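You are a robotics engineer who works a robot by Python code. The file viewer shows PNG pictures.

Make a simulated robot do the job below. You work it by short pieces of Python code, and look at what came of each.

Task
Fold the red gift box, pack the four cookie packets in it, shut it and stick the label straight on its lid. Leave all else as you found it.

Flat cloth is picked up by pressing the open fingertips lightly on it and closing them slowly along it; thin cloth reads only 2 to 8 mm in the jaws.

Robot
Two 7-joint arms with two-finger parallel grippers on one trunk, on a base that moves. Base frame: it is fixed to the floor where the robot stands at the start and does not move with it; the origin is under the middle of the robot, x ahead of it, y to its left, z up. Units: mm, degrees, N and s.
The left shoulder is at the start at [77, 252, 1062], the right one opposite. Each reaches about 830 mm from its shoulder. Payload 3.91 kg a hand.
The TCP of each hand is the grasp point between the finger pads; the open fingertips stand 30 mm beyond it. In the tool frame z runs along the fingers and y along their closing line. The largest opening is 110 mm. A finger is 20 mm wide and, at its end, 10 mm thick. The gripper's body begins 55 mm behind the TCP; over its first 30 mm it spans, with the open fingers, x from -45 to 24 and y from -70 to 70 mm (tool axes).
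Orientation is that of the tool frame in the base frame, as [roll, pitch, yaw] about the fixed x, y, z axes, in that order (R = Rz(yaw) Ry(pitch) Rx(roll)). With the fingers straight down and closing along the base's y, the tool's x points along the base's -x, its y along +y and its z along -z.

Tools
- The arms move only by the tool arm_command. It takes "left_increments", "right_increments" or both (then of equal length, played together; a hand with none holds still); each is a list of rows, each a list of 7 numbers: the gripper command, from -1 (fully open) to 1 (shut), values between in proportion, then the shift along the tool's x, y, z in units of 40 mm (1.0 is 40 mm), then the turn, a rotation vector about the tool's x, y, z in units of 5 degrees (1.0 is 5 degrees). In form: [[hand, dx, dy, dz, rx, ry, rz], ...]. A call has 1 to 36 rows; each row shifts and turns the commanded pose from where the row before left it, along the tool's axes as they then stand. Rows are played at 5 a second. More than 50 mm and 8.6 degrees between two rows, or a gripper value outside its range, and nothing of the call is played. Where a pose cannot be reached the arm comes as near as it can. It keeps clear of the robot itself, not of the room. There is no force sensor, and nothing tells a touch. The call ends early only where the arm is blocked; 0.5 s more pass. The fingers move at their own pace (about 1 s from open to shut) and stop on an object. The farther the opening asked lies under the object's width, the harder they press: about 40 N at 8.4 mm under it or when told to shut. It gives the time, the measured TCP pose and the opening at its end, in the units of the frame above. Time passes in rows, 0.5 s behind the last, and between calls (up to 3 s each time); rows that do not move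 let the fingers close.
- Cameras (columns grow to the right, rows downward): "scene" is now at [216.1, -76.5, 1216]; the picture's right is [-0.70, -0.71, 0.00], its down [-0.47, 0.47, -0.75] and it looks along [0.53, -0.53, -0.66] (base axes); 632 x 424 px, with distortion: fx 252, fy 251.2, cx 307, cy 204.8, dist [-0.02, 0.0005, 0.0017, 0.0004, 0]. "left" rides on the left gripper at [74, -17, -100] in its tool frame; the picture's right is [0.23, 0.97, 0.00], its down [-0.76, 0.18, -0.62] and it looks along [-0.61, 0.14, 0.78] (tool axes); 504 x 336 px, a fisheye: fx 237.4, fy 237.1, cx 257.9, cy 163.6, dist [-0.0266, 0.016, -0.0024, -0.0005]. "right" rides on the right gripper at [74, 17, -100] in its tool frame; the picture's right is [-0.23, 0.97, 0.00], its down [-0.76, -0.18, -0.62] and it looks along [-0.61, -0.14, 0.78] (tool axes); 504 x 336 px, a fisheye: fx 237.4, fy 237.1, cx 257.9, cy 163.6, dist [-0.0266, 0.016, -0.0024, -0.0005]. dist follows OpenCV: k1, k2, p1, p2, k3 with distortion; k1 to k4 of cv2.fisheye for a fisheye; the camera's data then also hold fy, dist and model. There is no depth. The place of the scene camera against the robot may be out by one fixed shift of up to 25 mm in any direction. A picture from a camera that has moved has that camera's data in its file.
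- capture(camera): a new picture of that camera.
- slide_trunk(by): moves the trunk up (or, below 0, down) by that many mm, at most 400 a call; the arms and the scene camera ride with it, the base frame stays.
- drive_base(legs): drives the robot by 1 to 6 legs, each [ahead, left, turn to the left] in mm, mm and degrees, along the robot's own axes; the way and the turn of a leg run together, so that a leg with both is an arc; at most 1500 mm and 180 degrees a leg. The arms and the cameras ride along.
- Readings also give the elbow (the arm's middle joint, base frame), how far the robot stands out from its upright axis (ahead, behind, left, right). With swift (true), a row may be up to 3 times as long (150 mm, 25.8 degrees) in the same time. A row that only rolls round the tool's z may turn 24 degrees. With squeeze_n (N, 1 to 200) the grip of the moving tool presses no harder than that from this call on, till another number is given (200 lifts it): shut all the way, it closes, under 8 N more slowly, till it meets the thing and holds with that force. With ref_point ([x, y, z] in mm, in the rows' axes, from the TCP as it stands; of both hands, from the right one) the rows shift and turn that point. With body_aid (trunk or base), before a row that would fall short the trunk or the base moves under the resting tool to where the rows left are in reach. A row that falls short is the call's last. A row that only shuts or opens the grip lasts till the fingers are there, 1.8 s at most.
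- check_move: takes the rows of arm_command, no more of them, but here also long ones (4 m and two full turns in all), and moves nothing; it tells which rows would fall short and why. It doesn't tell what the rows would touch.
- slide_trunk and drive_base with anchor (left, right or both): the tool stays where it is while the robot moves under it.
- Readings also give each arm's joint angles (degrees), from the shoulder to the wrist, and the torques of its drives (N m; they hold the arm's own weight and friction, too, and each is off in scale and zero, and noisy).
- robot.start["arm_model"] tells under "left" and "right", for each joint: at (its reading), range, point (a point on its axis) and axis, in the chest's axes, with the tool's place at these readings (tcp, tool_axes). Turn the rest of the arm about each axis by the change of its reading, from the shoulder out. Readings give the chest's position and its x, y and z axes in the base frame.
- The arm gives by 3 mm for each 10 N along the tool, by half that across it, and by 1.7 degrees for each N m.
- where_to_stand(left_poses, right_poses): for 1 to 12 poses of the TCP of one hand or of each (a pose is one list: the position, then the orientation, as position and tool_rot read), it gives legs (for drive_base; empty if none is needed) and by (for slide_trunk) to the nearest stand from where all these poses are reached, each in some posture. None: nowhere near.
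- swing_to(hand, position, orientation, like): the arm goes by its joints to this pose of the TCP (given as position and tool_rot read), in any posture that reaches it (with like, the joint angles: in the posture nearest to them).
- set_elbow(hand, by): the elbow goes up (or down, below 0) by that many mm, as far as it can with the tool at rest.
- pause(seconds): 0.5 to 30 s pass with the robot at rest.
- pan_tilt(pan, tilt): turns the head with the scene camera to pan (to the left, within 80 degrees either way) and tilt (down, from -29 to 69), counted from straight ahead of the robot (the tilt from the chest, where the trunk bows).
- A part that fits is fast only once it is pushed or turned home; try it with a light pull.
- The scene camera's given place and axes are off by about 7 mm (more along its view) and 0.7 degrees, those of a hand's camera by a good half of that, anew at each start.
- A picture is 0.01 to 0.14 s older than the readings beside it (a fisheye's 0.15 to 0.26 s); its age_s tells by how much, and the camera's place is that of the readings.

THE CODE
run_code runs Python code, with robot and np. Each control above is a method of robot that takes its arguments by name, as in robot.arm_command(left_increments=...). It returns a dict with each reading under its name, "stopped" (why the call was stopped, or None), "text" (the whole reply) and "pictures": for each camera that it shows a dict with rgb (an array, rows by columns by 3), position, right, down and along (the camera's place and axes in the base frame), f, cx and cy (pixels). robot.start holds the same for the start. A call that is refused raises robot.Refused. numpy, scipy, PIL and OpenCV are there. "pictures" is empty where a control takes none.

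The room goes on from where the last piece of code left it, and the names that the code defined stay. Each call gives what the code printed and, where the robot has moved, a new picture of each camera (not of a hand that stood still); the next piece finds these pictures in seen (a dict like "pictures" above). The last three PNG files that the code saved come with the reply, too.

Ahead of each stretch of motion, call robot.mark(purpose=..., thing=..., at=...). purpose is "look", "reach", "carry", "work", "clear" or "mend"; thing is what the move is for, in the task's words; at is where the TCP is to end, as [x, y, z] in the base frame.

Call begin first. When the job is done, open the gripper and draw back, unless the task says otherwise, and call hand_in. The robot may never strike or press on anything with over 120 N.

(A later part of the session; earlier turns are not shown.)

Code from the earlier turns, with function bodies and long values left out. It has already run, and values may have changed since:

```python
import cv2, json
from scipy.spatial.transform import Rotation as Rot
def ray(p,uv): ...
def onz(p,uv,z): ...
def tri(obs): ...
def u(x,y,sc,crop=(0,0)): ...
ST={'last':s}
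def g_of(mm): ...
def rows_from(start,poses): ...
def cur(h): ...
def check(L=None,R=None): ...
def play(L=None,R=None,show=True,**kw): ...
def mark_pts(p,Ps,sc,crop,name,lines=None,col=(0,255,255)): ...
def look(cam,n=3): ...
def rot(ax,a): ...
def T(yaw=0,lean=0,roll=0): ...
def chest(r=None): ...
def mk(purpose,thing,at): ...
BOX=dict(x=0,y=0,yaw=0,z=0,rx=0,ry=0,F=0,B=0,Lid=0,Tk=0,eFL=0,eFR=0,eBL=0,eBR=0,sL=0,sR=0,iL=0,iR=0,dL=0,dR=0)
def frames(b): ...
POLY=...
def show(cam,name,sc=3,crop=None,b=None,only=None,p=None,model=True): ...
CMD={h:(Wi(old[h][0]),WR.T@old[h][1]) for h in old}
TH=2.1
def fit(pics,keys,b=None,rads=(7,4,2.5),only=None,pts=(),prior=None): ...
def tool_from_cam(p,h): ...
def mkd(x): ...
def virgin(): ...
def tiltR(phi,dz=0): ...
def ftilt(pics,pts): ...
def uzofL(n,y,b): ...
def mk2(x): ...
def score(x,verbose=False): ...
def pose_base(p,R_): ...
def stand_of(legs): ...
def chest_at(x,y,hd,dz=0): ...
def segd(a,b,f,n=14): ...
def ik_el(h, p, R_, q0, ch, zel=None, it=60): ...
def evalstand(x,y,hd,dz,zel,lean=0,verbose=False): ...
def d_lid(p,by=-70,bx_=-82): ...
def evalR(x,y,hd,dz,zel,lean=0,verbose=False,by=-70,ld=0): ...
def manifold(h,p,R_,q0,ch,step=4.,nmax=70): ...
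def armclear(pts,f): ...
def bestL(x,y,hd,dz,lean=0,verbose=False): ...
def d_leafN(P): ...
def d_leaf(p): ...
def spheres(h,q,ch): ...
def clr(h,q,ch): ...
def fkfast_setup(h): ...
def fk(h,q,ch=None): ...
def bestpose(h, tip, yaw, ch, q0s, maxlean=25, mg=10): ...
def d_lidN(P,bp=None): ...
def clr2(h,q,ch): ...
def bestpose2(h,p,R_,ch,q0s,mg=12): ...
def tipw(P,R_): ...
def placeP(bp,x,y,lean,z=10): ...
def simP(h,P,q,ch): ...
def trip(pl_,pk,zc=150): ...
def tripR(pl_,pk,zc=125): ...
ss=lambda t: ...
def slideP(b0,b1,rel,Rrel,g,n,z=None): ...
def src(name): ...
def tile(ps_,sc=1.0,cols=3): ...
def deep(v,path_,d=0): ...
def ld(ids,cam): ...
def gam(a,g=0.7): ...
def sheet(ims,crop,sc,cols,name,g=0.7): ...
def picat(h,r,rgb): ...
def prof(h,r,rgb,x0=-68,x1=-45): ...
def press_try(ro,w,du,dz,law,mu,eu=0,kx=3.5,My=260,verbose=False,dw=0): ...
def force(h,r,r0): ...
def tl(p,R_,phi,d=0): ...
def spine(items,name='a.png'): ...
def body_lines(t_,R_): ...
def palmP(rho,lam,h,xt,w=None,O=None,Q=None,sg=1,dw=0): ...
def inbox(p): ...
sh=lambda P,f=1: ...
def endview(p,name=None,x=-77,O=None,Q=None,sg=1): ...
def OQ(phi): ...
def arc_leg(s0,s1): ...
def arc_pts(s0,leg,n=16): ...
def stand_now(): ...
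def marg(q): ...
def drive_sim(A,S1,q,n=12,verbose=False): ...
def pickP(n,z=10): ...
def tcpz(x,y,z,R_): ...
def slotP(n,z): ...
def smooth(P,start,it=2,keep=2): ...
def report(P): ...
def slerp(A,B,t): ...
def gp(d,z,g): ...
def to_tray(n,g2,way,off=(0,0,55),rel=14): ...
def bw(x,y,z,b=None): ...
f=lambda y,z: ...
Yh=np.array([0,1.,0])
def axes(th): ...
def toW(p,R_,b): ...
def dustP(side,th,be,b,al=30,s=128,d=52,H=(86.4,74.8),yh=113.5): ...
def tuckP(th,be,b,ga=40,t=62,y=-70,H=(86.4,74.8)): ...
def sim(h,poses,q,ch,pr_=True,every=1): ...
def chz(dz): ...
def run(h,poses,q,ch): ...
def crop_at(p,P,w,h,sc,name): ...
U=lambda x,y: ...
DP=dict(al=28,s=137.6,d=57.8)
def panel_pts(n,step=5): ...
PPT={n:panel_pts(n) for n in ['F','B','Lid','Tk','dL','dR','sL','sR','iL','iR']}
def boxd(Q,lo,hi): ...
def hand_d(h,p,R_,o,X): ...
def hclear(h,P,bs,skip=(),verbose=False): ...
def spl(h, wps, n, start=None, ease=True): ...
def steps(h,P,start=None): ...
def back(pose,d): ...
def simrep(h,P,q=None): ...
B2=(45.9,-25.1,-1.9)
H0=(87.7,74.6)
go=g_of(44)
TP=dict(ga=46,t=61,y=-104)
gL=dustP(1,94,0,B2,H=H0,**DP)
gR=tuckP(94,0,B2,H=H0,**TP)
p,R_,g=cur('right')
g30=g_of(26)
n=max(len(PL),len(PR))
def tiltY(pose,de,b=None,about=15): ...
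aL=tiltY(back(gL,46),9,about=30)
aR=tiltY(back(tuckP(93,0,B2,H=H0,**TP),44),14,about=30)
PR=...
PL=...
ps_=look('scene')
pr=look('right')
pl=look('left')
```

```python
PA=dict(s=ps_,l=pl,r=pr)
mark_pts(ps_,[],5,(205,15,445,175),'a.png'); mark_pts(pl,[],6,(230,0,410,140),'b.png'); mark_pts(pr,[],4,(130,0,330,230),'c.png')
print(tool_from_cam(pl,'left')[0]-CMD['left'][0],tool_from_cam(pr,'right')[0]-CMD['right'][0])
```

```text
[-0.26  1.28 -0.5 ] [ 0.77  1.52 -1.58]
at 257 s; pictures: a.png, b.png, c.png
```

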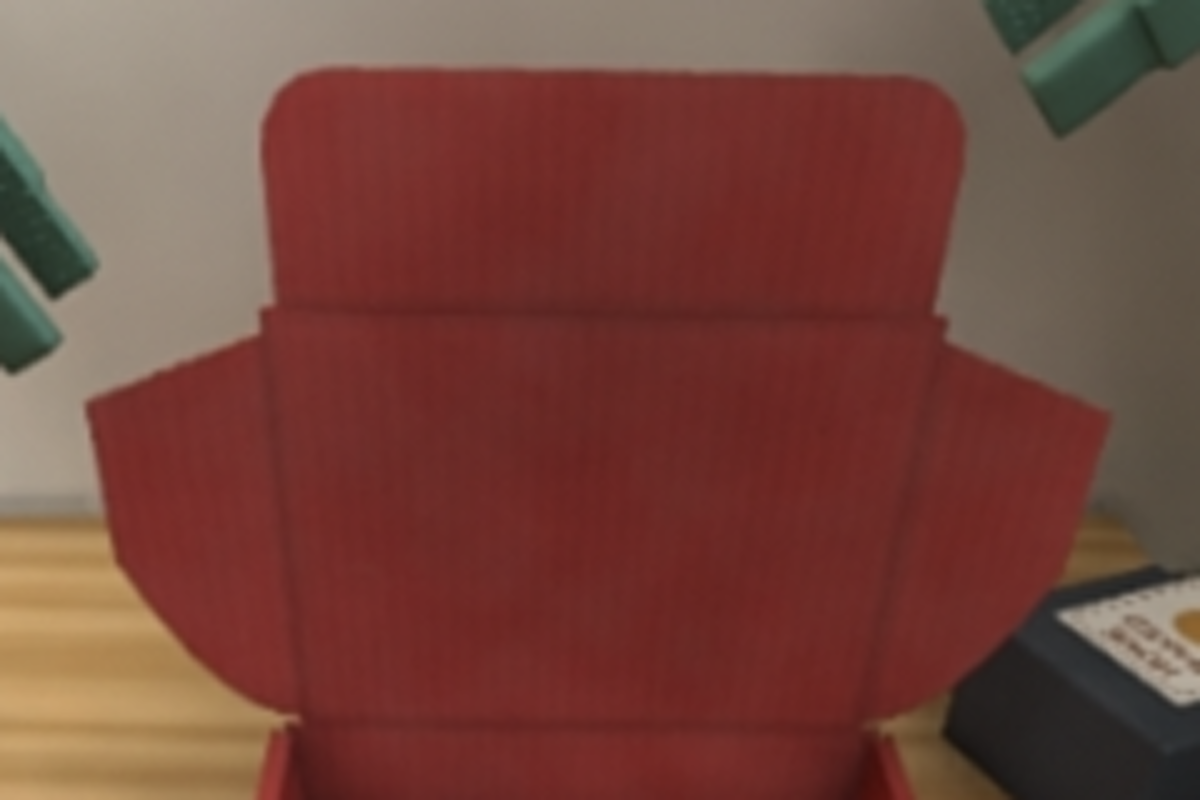

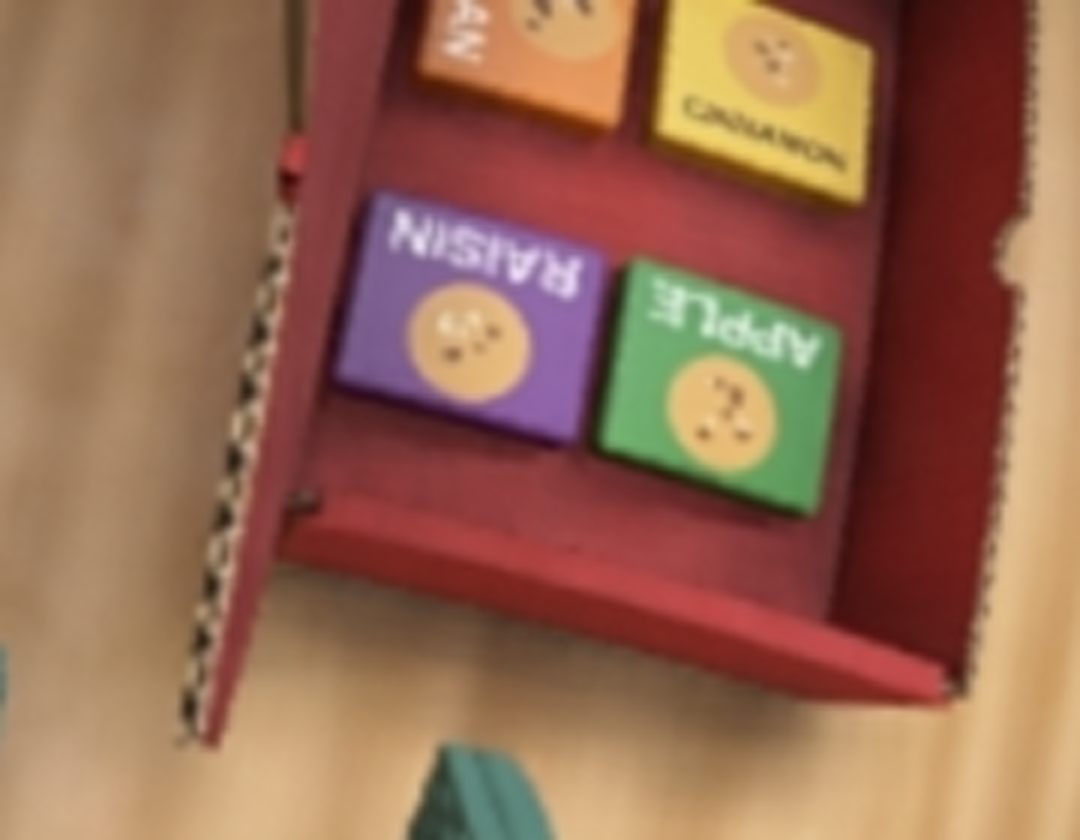

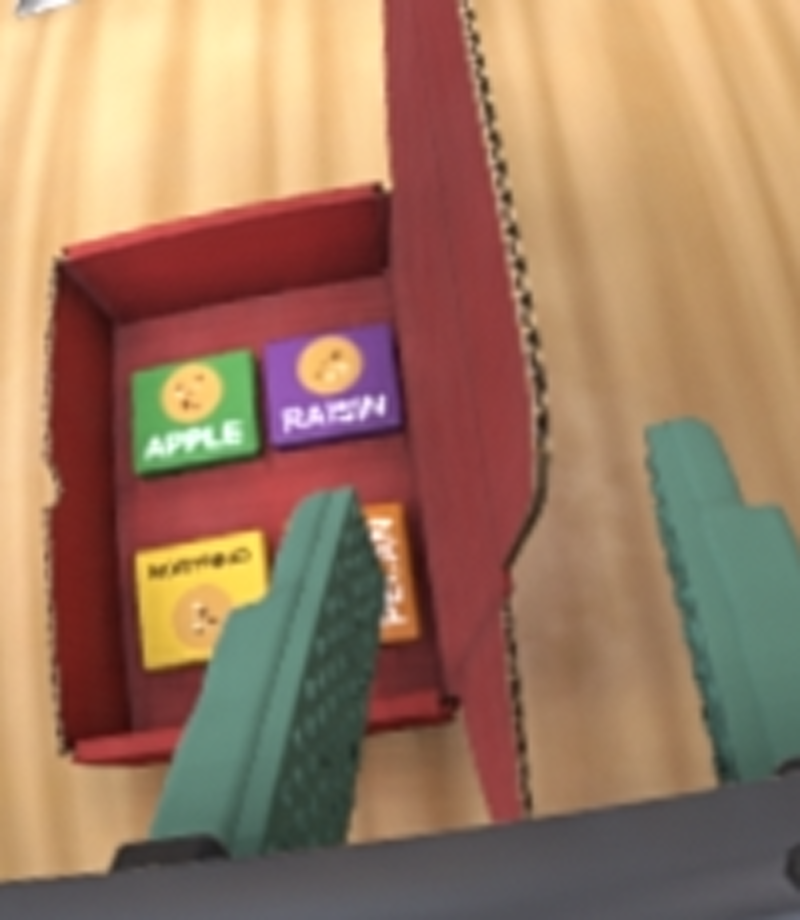

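```python
S=lambda x,y:(ps_,u(x,y,5,(205,15))); Lc=lambda x,y:(pl,u(x,y,6,(230,0))); Rc=lambda x,y:(pr,u(x,y,4,(130,0)))
def tob(X,b=None): b=b or B2; return rot('z',-b[2])@(np.array(X)-[b[0],b[1],0])
for nm,o in [('dL corner',[S(86,404),Lc(188,742)]),('dL root',[S(260,336),Lc(285,205)]),('lid TL',[S(262,310),Lc(293,145)]),('lid TR',[S(946,317),Rc(507,575)]),('dR root',[S(944,340),Rc(505,600)])]:
    X,e=tri(o); print(nm,np.round(tob(X),1),e)
for q in [(468,10),(500,180),(530,320),(541,400)]: print(np.round(tob(onz(pr,u(*q,4,(130,0)),296)),1))
for q in [(1030,10),(1005,400),(965,690)]: print('front top',np.round(tob(onz(pl,u(*q,6,(230,0)),73.3)),1))
for q in [(60,260),(50,400),(65,750)]: print('front top',np.round(tob(onz(pr,u(*q,4,(130,0)),73.3)),1))
for q in [(262,310),(946,317),(275,305),(935,315),(300,720),(862,725),(272,330),(935,338),(86,404),(1112,414)]:
    p_,uv=S(*q); d=ray(p_,uv); o=tob(p_['position']); d=rot('z',-B2[2])@d
    n_=np.array([np.cos(np.radians(5.2)),0,-np.sin(np.radians(5.2))]); t=((np.array([86.5,0,74.6])-o)@n_)/(d@n_); print(q,np.round(o+t*d,1))
```

```text
dL corner [ 99.9 176.  197.4] [array([ 0.2, -0. ]), array([0. , 0.4])]
dL root [102.4 113.2 219.7] [array([ 0.2, -0.1]), array([0.1, 0.6])]
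lid TL [102.8 110.5 228.5] [array([ 0.8, -0.5]), array([0.2, 2.3])]
lid TR [  99.6 -109.6  230.5] [array([-1.7, -0.7]), array([-0.7,  3.1])]
dR root [  99.3 -112.3  222.7] [array([-0.7, -0.3]), array([-0.3,  1.3])]
[107.7   6.9 296. ]
[107.3 -43.8 296. ]
[107.9 -75.9 296. ]
[107.3 -91.7 296. ]
front top [-82.3 -77.6  73.3]
front top [-81.7  44.3  73.3]
front top [-82.5 119.9  73.3]
front top [-83.1 122.   73.3]
front top [-85.3  44.   73.3]
front top [ -85.2 -116.5   73.3]
(262, 310) [100.5 111.5 228.5]
(946, 317) [ 100.6 -112.9  229.1]
(275, 305) [100.6 107.1 230. ]
(935, 315) [ 100.6 -109.2  229.7]
(300, 720) [ 86.5 114.   75. ]
(862, 725) [  86.6 -114.1   75.8]
(272, 330) [ 99.9 108.9 222.3]
(935, 338) [ 100.  -110.8  222.6]
(86, 404) [ 97.8 175.6 198.2]
(1112, 414) [  97.9 -177.2  199.4]
at 257 s; pictures: none, as the robot has not moved
```

```python
HL=(89.1,75.1); HR=(86.2,76.0); BL=(B2[0],B2[1]-1.3,B2[2]); BR=(B2[0],B2[1]-1.5,B2[2]); TH0=95.2
BOX.update(B=85,Lid=-0.2)
gL=dustP(1,TH0,0,BL,H=HL,**DP)
PL=spl('left',[(*tiltY(back(gL,18),2,about=30),go),(*gL,go)],3)+[(*gL,1.0)]*2
simrep('left',PL); print(hclear('left',PL[:3],BOX)); print(check(PL,None)['text'])
for ga in(42,46,50):
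    TP=dict(ga=ga,t=61,y=-104)
    gR=tiltY(tuckP(TH0,0,BR,H=HR,**TP),8,about=15)
    PR=spl('right',[(*back(gR,16),go),(*gR,go)],3)+[(*gR,1.0)]*2
    bes=np.linspace(8,100,14)[1:]; F=[(*tuckP(TH0,be,BR,H=HR,**TP),1.0) for be in bes]
    o=simrep('right',PR+F); print(hclear('right',PR[:3],BOX),hclear('right',F,[dict(BOX,Tk=be) for be in bes],skip=('fTk',))); print(np.round([k[0] for k in o[-4:]]),np.round(o[-1][3]),np.round(o[2][0]))
    print(check(None,PR+F)['text'])
```

```text
left 5 steps [20.7  3.8] err 0.0 marg 18 leaf 71 minJ6 93 end [137.  15. -92.  32. -55.  97. -66.]
{'fdL': (18.2, 1), 'fLid': (37.8, 2)}
every row is in reach
right 18 steps [20.6  7.1] err 0.0 marg 1 leaf 485 minJ6 19 end [ 100.   50.  -65.  114. -163.   19.  -33.]
{'fTk': (18.5, 1), 'fLid': (34.7, 2)} {'fLid': (29.1, 12), 'fdR': (35.5, 12)}
[[ 129.   52.  -87.  111. -125.   24.  -36.]
 [ 121.   53.  -83.  113. -141.   23.  -30.]
 [ 112.   52.  -75.  114. -154.   21.  -28.]
 [ 100.   50.  -65.  114. -163.   19.  -33.]] [-250. -492.  151.] [139.  14. -82.  32. -52.  92. -65.]
every row is in reach
right 18 steps [19.6  7.1] err 0.0 marg 11 leaf 487 minJ6 13 end [ 102.   51.  -67.  112. -153.   13.  -40.]
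{'fTk': (18.6, 2), 'fLid': (35.5, 2)} {'fLid': (30.2, 12), 'fdR': (37.4, 12)}
[[ 127.   52.  -86.  109. -113.   20.  -49.]
 [ 121.   53.  -82.  111. -129.   18.  -42.]
 [ 112.   53.  -75.  112. -143.   16.  -39.]
 [ 102.   51.  -67.  112. -153.   13.  -40.]] [-251. -495.  159.] [138.  16. -81.  34. -51.  90. -65.]
every row is in reach
right 18 steps [20.6  7.1] err 0.0 marg 25 leaf 488 minJ6 8 end [ 105.   52.  -70.  110. -135.    8.  -57.]
{'fTk': (18.6, 1), 'fLid': (36.5, 2)} {'fLid': (31.1, 12), 'fdR': (39.4, 12)}
[[ 124.   52.  -83.  107.  -97.   19.  -66.]
 [ 121.   53.  -82.  109. -111.   14.  -61.]
 [ 114.   53.  -77.  110. -125.   11.  -57.]
 [ 105.   52.  -70.  110. -135.    8.  -57.]] [-251. -498.  170.] [136.  18. -79.  36. -49.  88. -65.]
every row is in reach
at 257 s; pictures: scene
```

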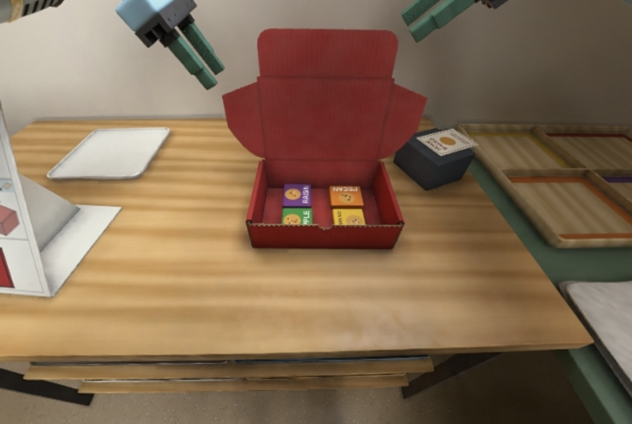

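```python
TP=dict(ga=45,t=61,y=-104)
gR=tiltY(tuckP(TH0,0,BR,H=HR,**TP),8,about=15)
PR=spl('right',[(*back(gR,16),go),(*gR,go)],3)
mk('reach','lid flaps of the red gift box',gR[0])
r=play(PL+[PL[-1]],PR,squeeze_n=45)
r=play(None,[(*gR,1.0)]*2,squeeze_n=40); R_pre=r
ps_=look('scene'); pr=look('right'); pl=look('left')
show('scene','a.png',2,p=ps_); show('right','b.png',2,p=pr,model=False); show('left','c.png',2,p=pl,model=False);
```

```text
["left joints allow a turn about the tool's z of: [100.0, -240.0]", "right joints allow a turn about the tool's z of: [250.0, -110.0]"]
left pos [152.  144.1 212.7] open 1.8 err [-1.1  2.6  0.6] [ 0.1 -0.1 -0. ] J [136.5, 14.8, -91.8, 31.8, -55.7, 97.6, -65.8] elb [-122.  303.  310.] tq [23.83, -0.31, 4.2, -0.8, 0.41, -0.45, -0.15]
right pos [ 147.5 -133.5  289.9] open 43.9 err [ 0.7  0.5 -1.7] [-0.1 -0.2 -0.4] J [137.8, 16.3, -80.8, 34.3, -51.4, 90.0, -65.0] elb [-147. -318.  322.] tq [22.47, -0.21, 4.75, 0.02, 0.62, -0.4, -0.05]
["right joints allow a turn about the tool's z of: [250.0, -110.0]"]
left pos [152.5 143.9 212.7] open 1.8 err [-0.6  2.5  0.6] [-0.1 -0.3  0.2] J [136.5, 15.0, -91.8, 32.1, -55.7, 97.2, -65.6] elb [-122.  303.  310.] tq [23.71, 0.82, 3.92, 0.64, 0.54, -0.01, -0.25]
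right pos [ 145.7 -134.3  290.1] open 1.7 err [-1.  -0.3 -1.5] [-0.1  0.2  0.5] J [137.8, 15.6, -80.8, 32.9, -51.3, 91.1, -65.8] elb [-150. -316.  318.] tq [21.99, 0.1, 4.1, -0.83, 0.16, -0.7, -0.06]
at 261 s; pictures: scene, right, left, a.png, b.png, c.png
```

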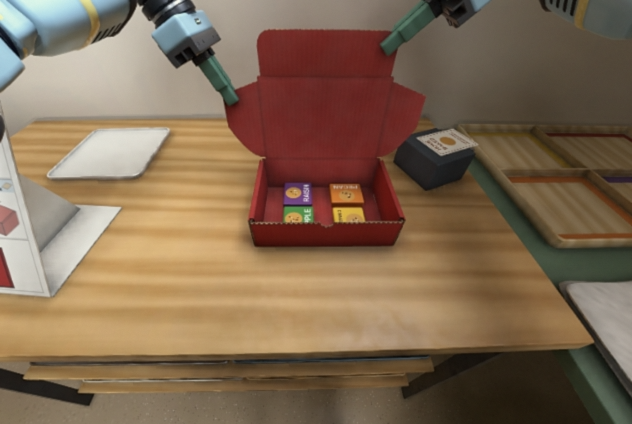

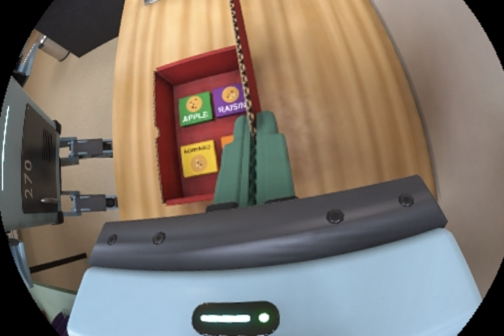

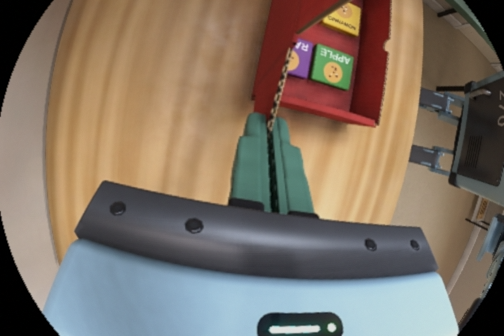

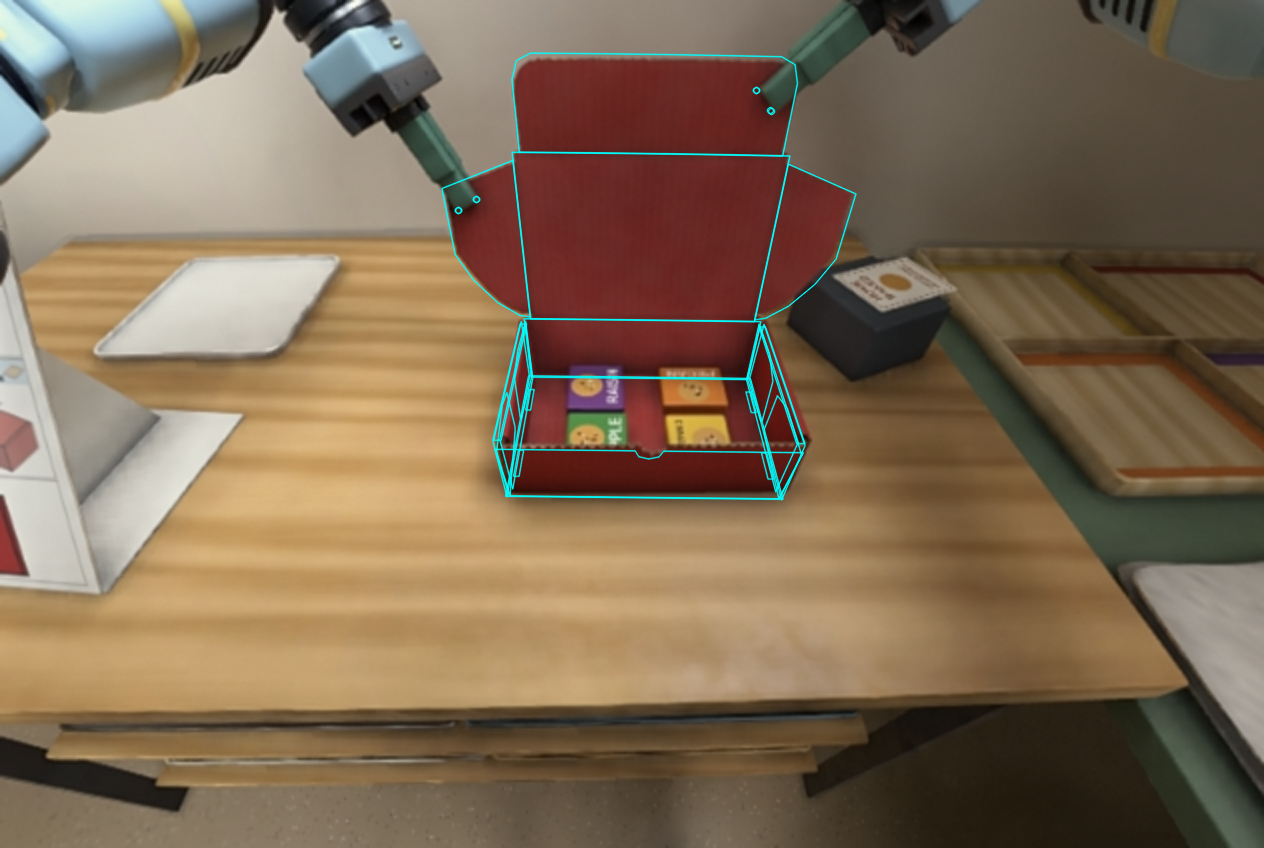

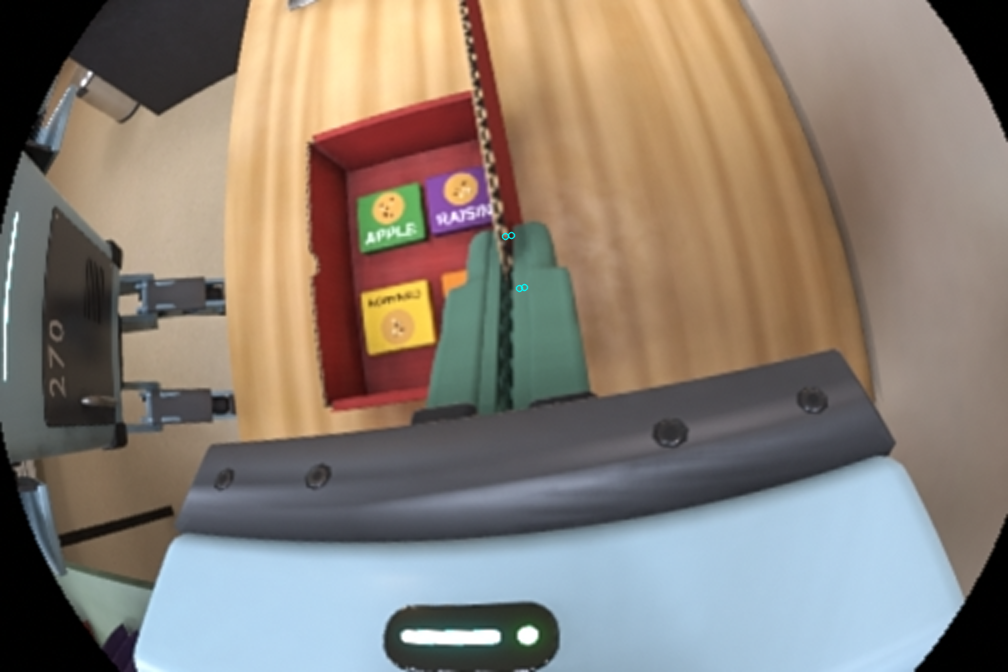

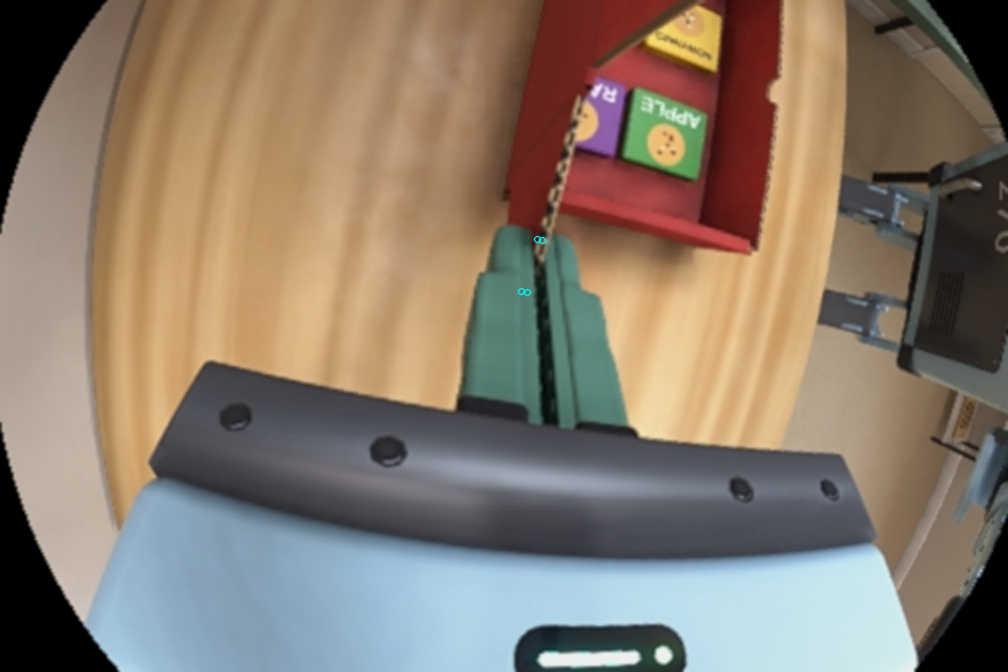

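```python
bes=np.linspace(8,100,14)[1:]; F=[(*tuckP(TH0,be,BR,H=HR,**TP),1.0) for be in bes]
mk('work','tuck flap of the red gift box',F[-1][0])
r=play(None,F[:6]); print(bes[5],force('right',r,R_pre),force('left',r,R_pre))
ps_=look('scene'); pr=look('right'); pl=look('left')
bf=fit([ps_,pr,pl],['x','y','yaw'],rads=(6,3),only=['base','F','sR','sL'])
show('scene','a.png',2,p=ps_,b=dict(bf,Tk=bes[5],Lid=3)); show('right','b.png',2,p=pr,model=False); show('left','c.png',2,p=pl,model=False);
```

```text
["right joints allow a turn about the tool's z of: [270.0, -110.0]"]
left pos [151.9 142.3 214.1] open 1.8 err [-1.2  0.8  2. ] [ 0.1 -0.8 -0.2] J [137.2, 15.1, -91.8, 32.5, -55.9, 97.2, -65.6] elb [-121.  306.  306.] tq [23.6, 1.27, 3.76, -1.66, 0.3, 0.03, 0.02]
right pos [  99.6 -131.7  272.7] open 1.7 err [ 0.2  0.7 -1.1] [-0.2  0.4 -0.4] J [136.5, 44.5, -85.5, 93.2, -73.3, 44.2, -60.8] elb [-219. -462.  288.] tq [18.16, -0.54, 8.91, -2.22, -0.12, -0.68, -0.29]
50.46153846153846 [ 3.05  1.24 -0.14] [1.02 1.69 0.16]
{'x': (52.3, 0.1), 'y': (-25.4, 0.1), 'yaw': (-2.5, 0.1)} [192, 93, 113] rms 1.43
at 262 s; pictures: scene, right, a.png, b.png, c.png
```

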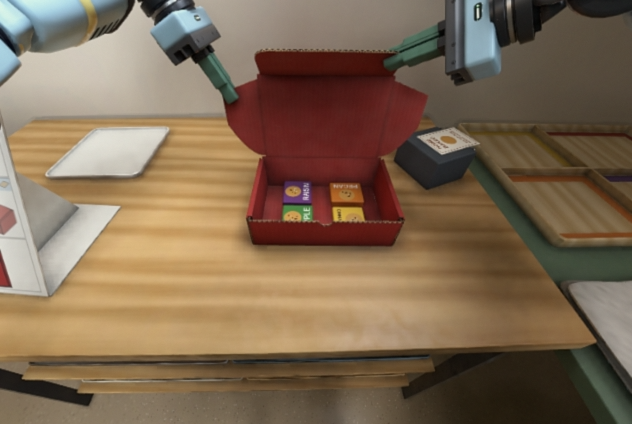

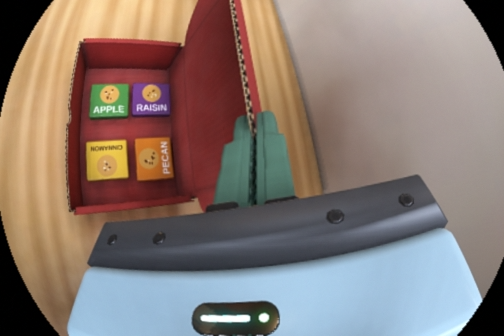

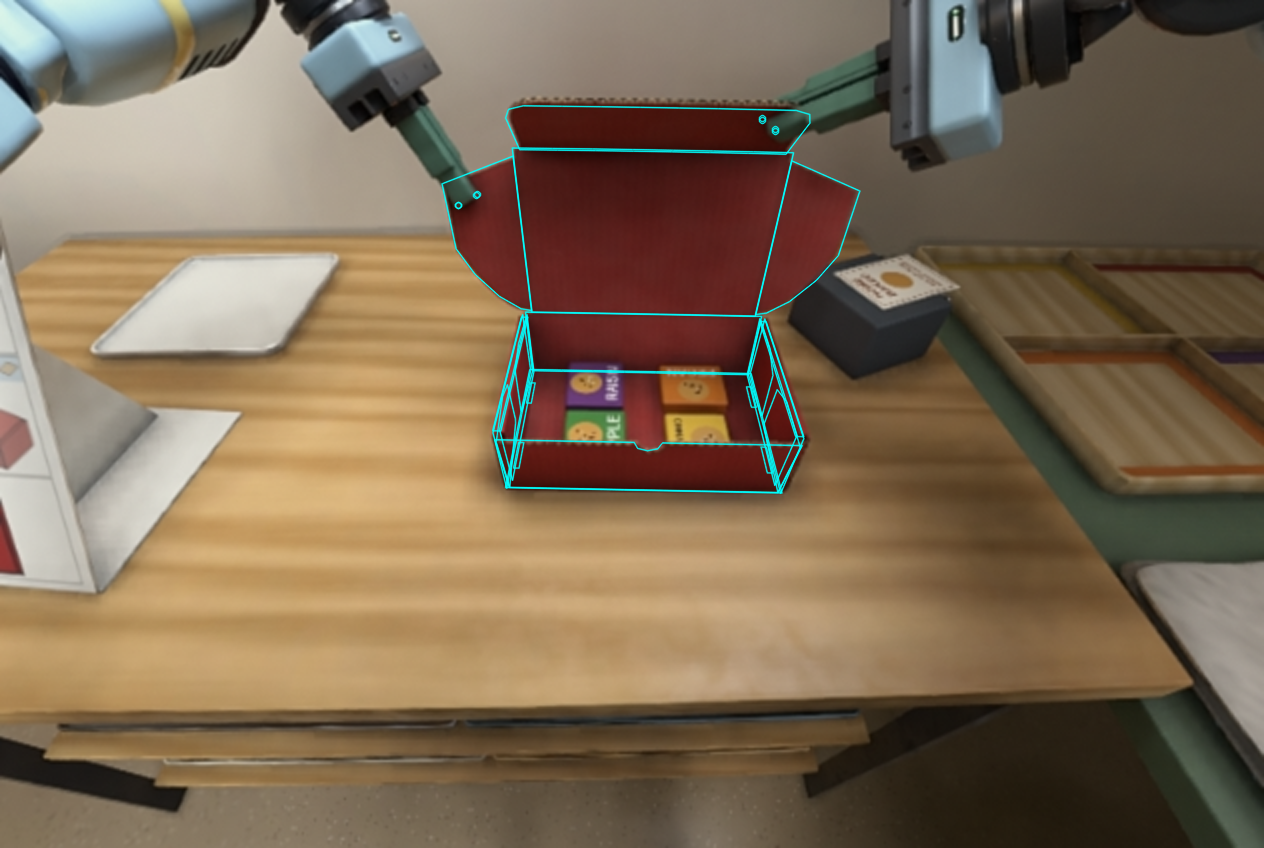

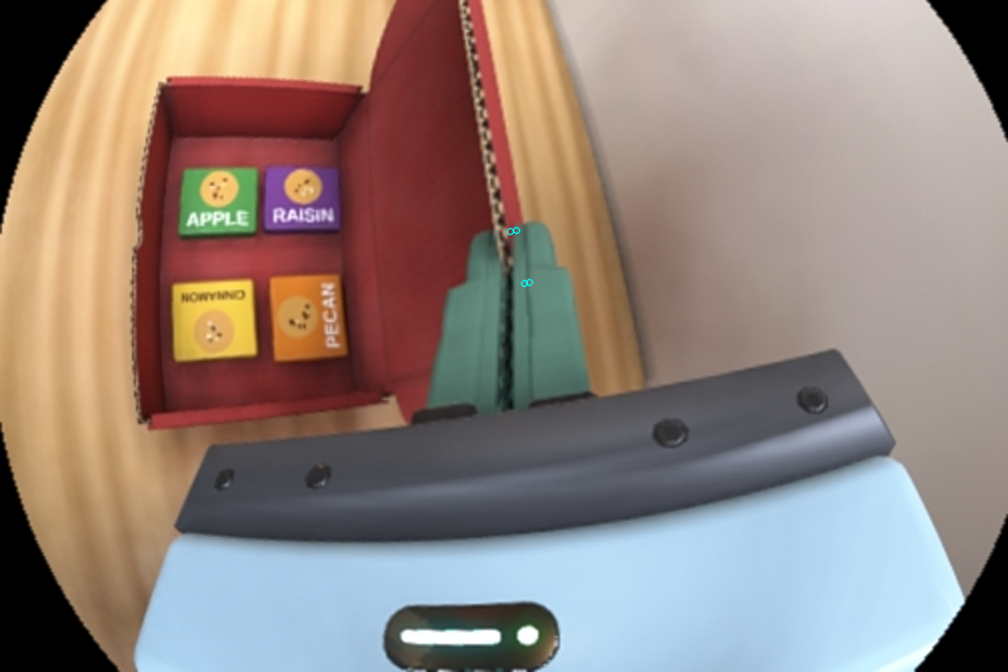

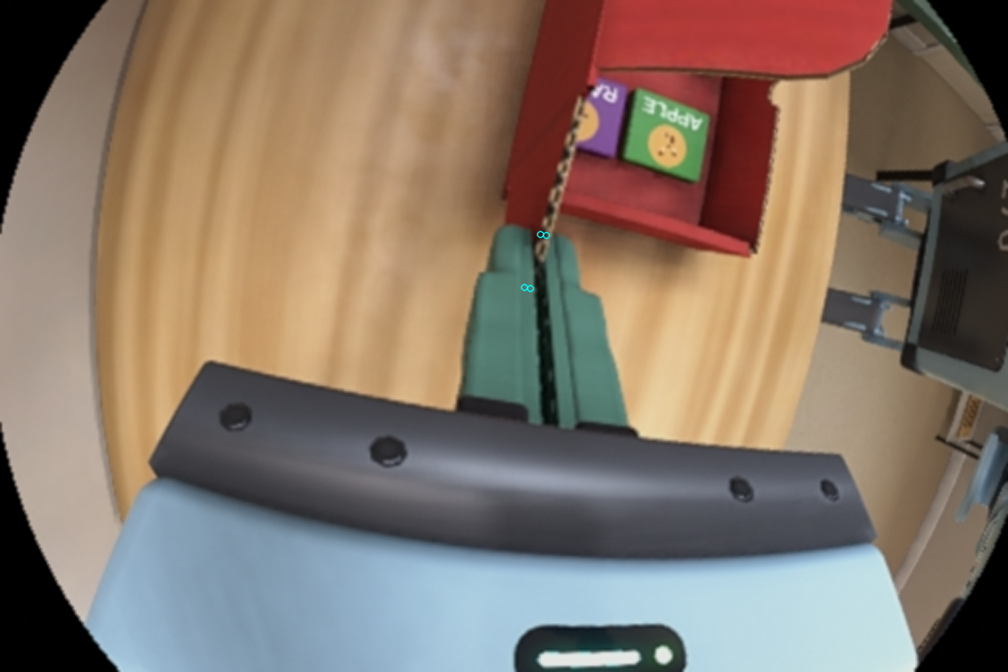

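```python
P=F[6:]+[F[-1]]+[(*tuckP(TH0,be,BR,H=HR,**TP),1.0) for be in(94,86.5,79,71.5,64,57)]
print(check(None,P)['text']); simrep('right',P)
r=play(None,P); print(force('right',r,R_pre),force('left',r,R_pre))
ps_=look('scene'); pr=look('right'); pl=look('left')
bf=fit([ps_,pr,pl],['x','y','yaw'],b=bf,rads=(6,3),only=['base','F','sR','sL'])
show('scene','a.png',2,p=ps_,b=dict(bf,Tk=55,Lid=3)); show('right','b.png',2,p=pr,model=False); show('left','c.png',2,p=pl,model=False);
```

```text
every row is in reach
right 14 steps [8.  7.5] err 0.0 marg 7 leaf 486 minJ6 15 end [141.  47. -94.  98. -75.  34. -62.]
["right joints allow a turn about the tool's z of: [280.0, -110.0]"]
left pos [151.3 142.9 213.1] open 1.8 err [-1.8  1.5  1. ] [-0.3 -0.3 -0.1] J [137.0, 14.9, -91.7, 31.9, -55.6, 97.6, -65.7] elb [-121.  305.  305.] tq [23.37, 1.09, 2.95, -0.17, -0.1, -0.29, -0.06]
right pos [  94.6 -130.4  267.7] open 1.8 err [-0.2  1.9 -0.9] [-0.1  0.3 -0.1] J [132.9, 46.7, -82.7, 98.3, -81.6, 40.0, -59.3] elb [-226. -476.  273.] tq [19.05, 0.29, 9.16, -1.16, -0.15, -1.23, -0.1]
[2.68 0.97 1.82] [ 2.58  1.13 -1.3 ]
{'x': (49.6, 0.1), 'y': (-25.4, 0.1), 'yaw': (-2.2, 0.1)} [191, 132, 106] rms 1.68
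at 265 s; pictures: scene, right, a.png, b.png, c.png
```

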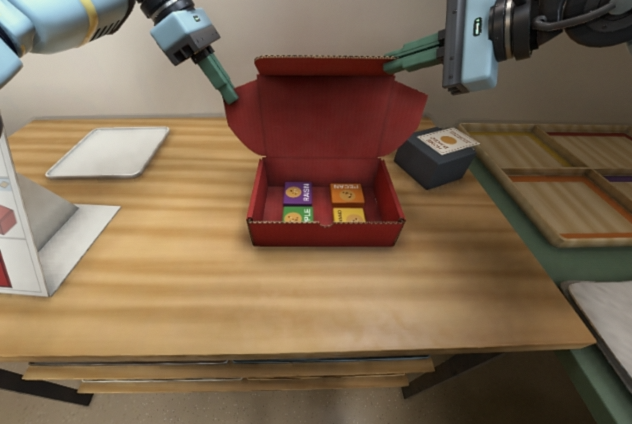

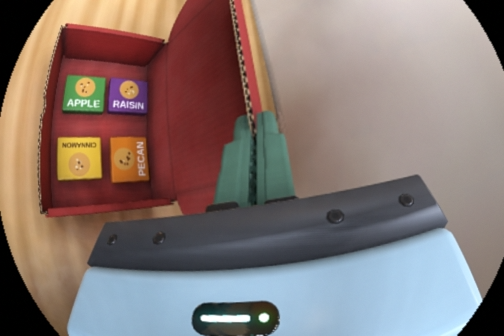

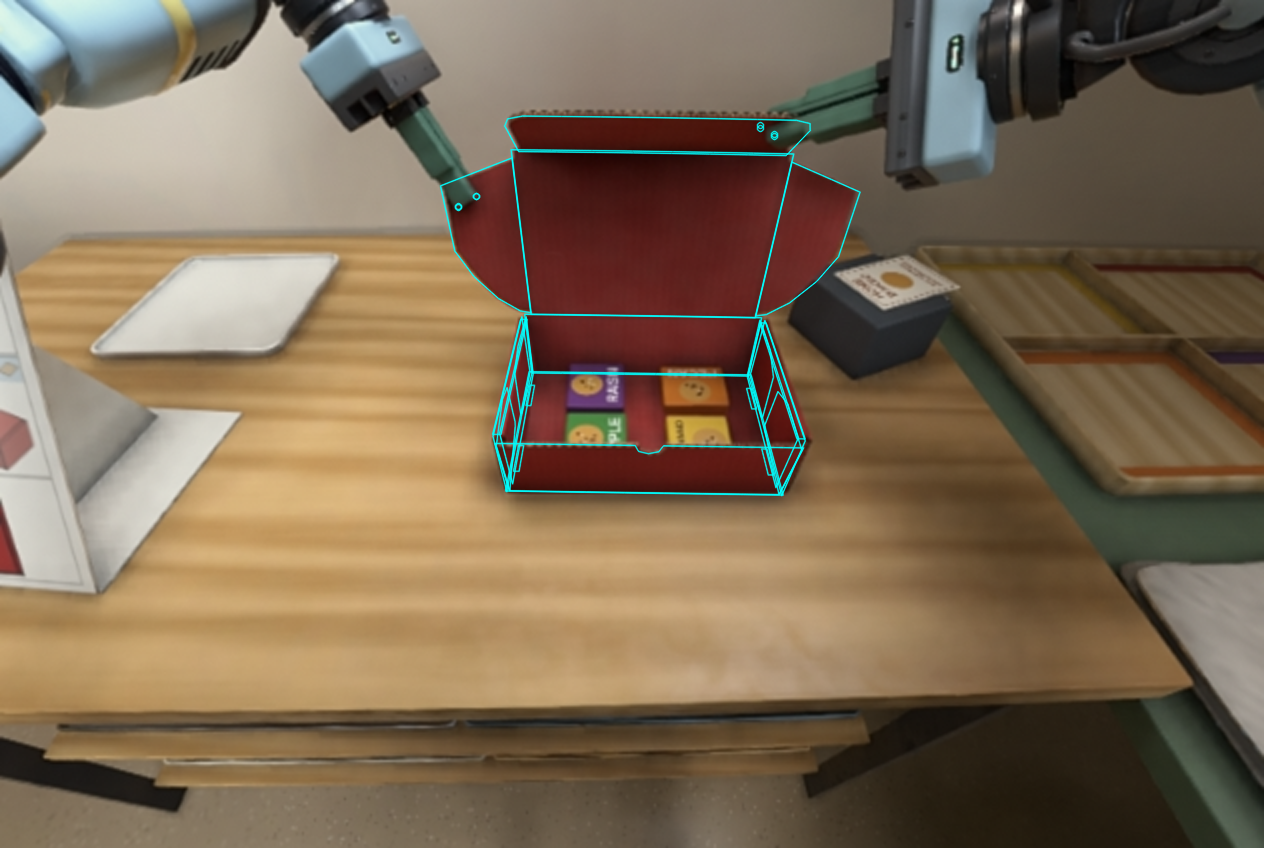

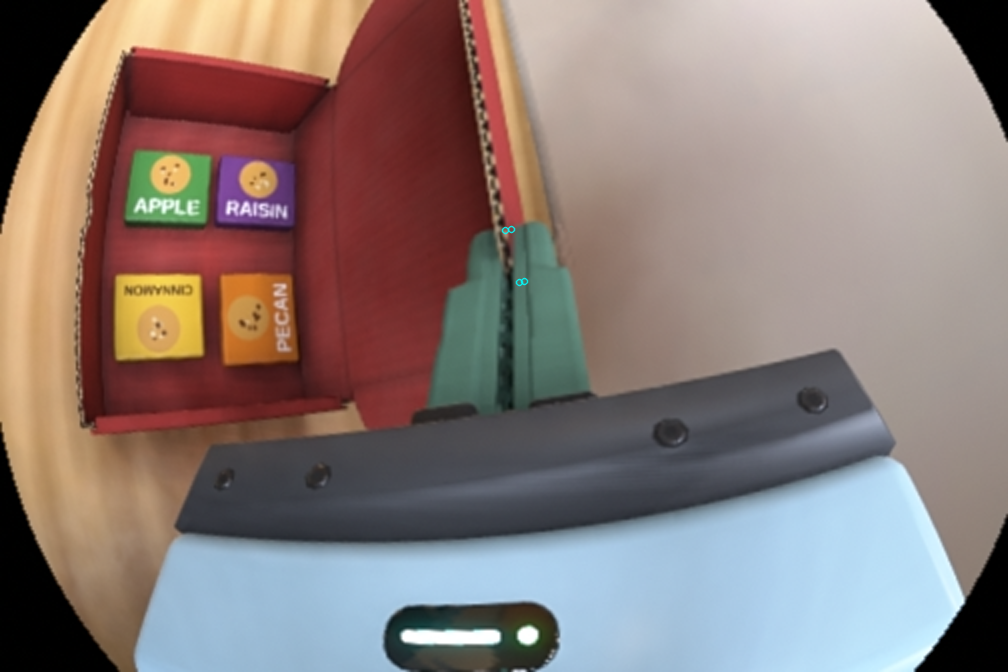

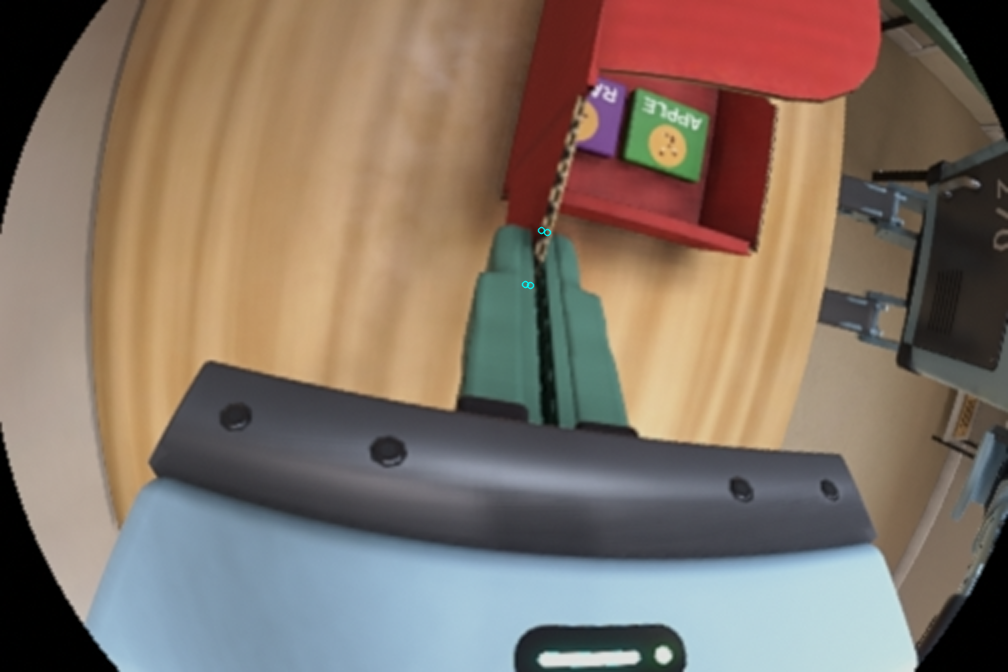

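```python
BOX.update(x=49.6,y=-25.4,yaw=-2.2,B=85,Lid=1.5,Tk=52)
gR=dustP(-1,94.5,0,BR,H=(87.5,76),**DP); aR=tiltY(back(gR,38),8,about=30)
p,R_,g=cur('right'); g36=g_of(36)
PR=[(p,R_,g36),(p-R_[:,2]*14,R_,g36)]
PR+=spl('right',[(p-R_[:,2]*30+[6,-28,0],slerp(R_,aR[1],0.2),g36),((p+aR[0])/2+[-2,-24,14],slerp(R_,aR[1],0.6),g36),(*aR,g36)],None,start=PR[-1])
simrep('right',PR); print(hclear('right',PR,BOX)); print(check(None,PR)['text'])
mk('reach','right dust flap of the red gift box',aR[0])
r=play(None,PR)
ps_=look('scene'); pr=look('right'); pl=look('left')
show('scene','a.png',2,p=ps_); show('right','b.png',2,p=pr,only=['Lid','Tk','dL','dR','B','F']); show('left','c.png',2,p=pl,only=['Lid','Tk','dL','dR','B','F']);
```

```text
right 10 steps [22.1  7.1] err 0.0 marg 21 leaf 490 minJ6 40 end [140.  24. -89.  42. -60.  94. -67.]
{'fTk': (15.0, 0), 'fdR': (20.8, 9), 'fLid': (35.3, 0)}
every row is in reach
["right joints allow a turn about the tool's z of: [250.0, -100.0]"]
left pos [151.4 143.2 213.1] open 1.8 err [-1.7  1.7  1. ] [-0.1 -0.2  0. ] J [137.0, 14.9, -91.8, 31.8, -55.7, 97.6, -65.7] elb [-121.  305.  305.] tq [23.27, -0.26, 4.44, -0.02, 0.68, -0.3, -0.15]
right pos [ 137.1 -217.1  246. ] open 35.5 err [ 0.3  1.7 -0.7] [ 0.1  0.1 -0. ] J [139.0, 24.3, -86.6, 42.8, -61.5, 94.7, -66.8] elb [-163. -365.  315.] tq [22.32, -0.86, 5.08, -0.49, 0.38, -0.39, 0.0]
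at 268 s; pictures: scene, right, a.png, b.png, c.png
```

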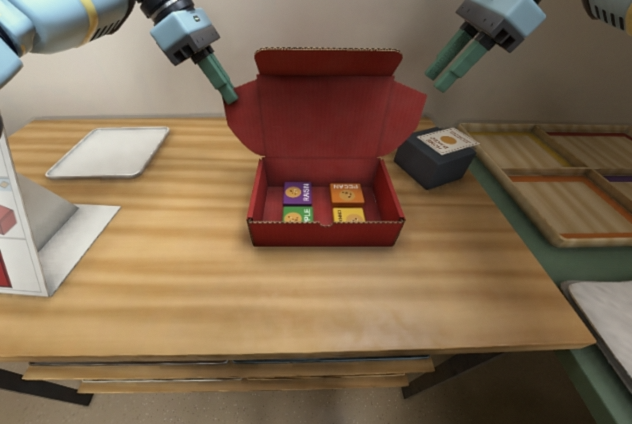

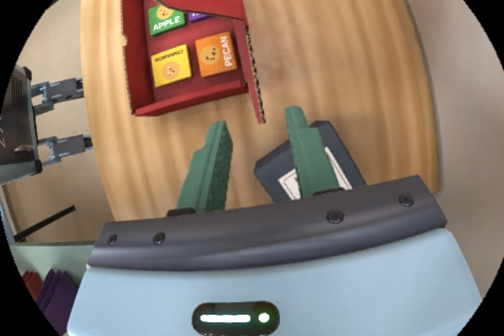

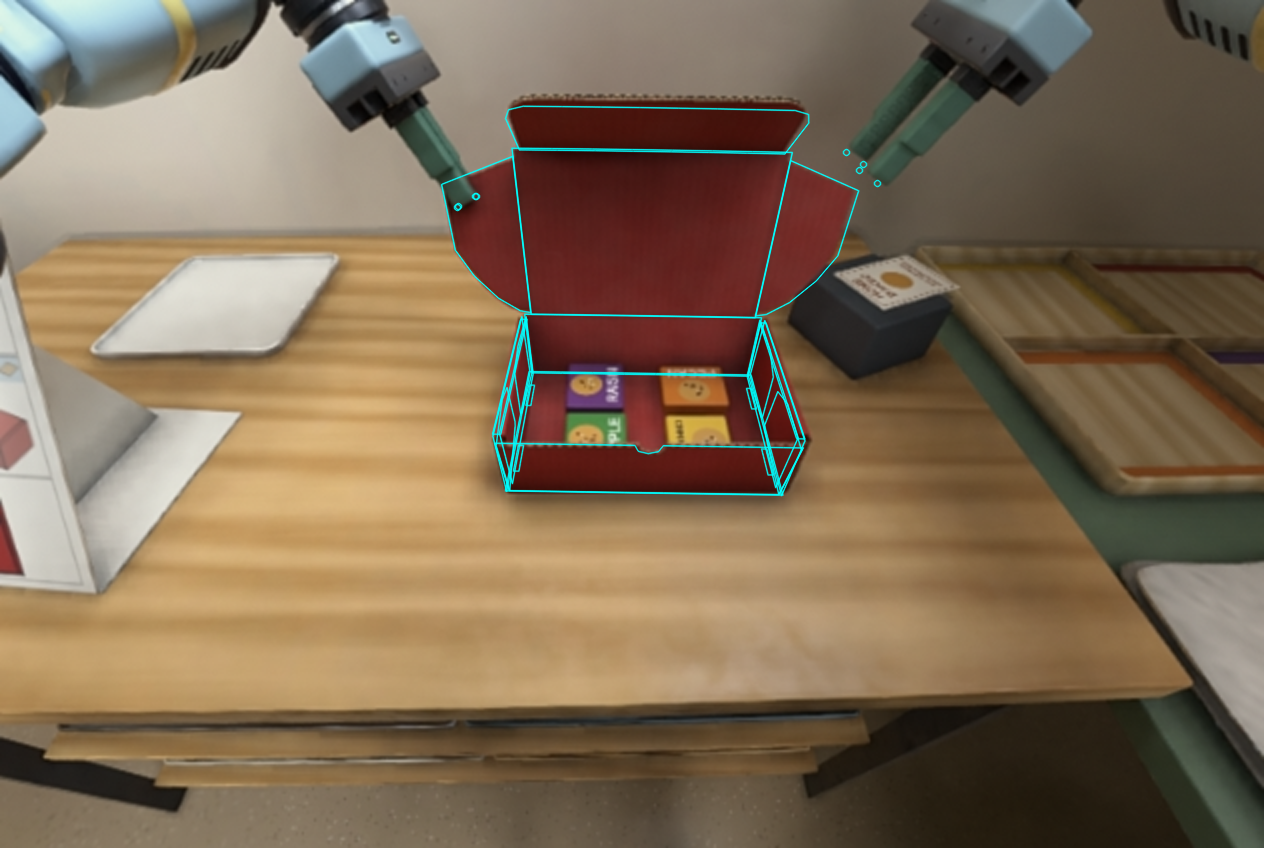

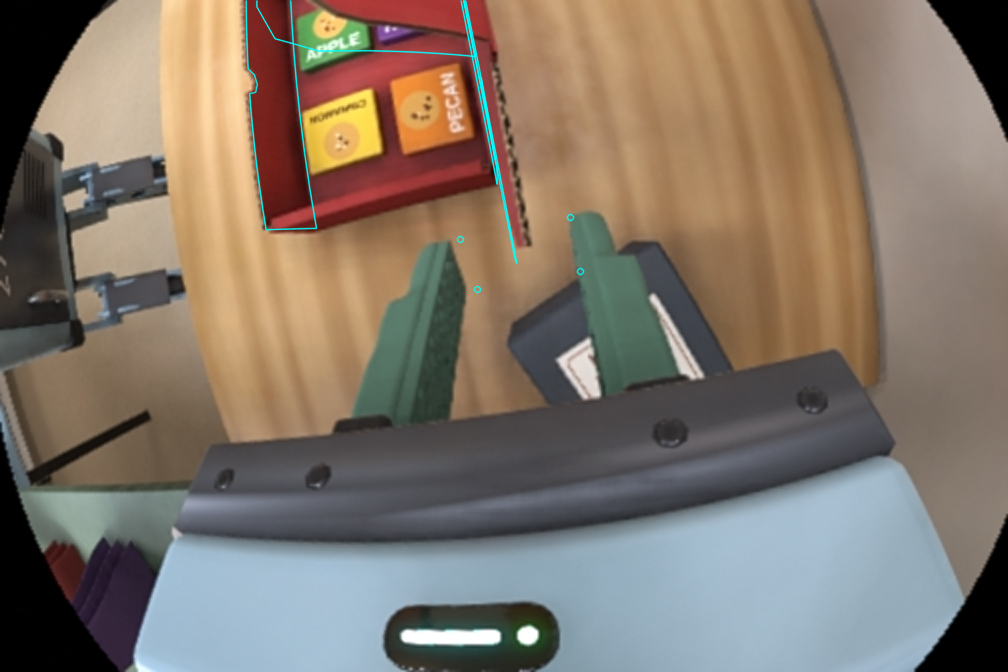

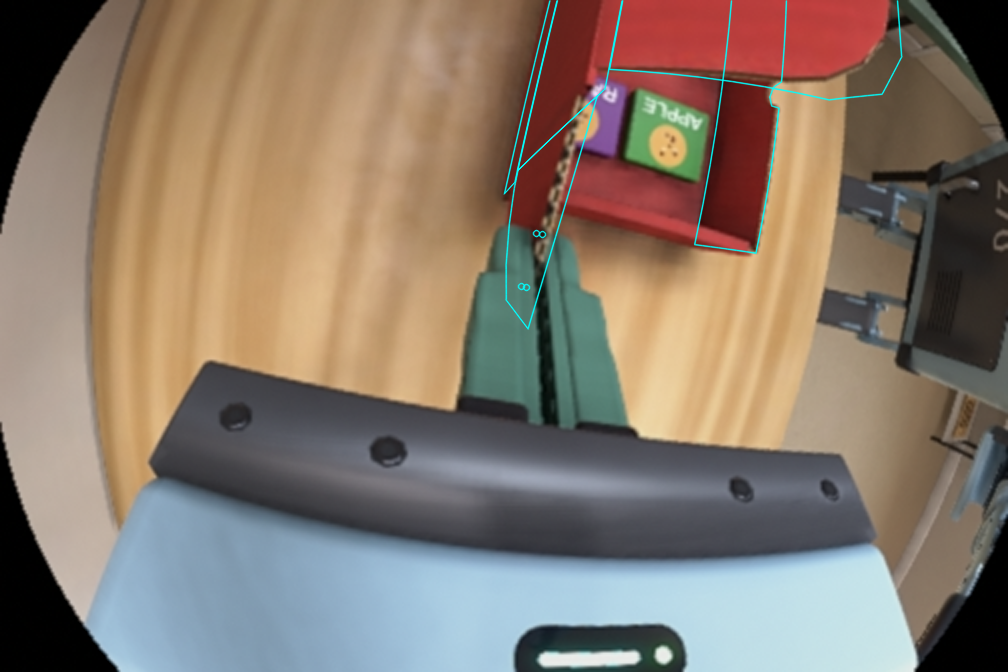

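```python
PB=dict(s=ps_,l=pl,r=pr)
mark_pts(ps_,[],5,(205,30,445,190),'a.png'); mark_pts(pl,[],5,(230,0,460,150),'b.png'); mark_pts(pr,[],6,(110,0,290,140),'c.png')
print(tool_from_cam(pl,'left')[0]-CMD['left'][0],tool_from_cam(pr,'right')[0]-CMD['right'][0])
```

```text
[-0.93  2.46  1.14] [-0.42  0.93  0.29]
at 268 s; pictures: a.png, b.png, c.png
```

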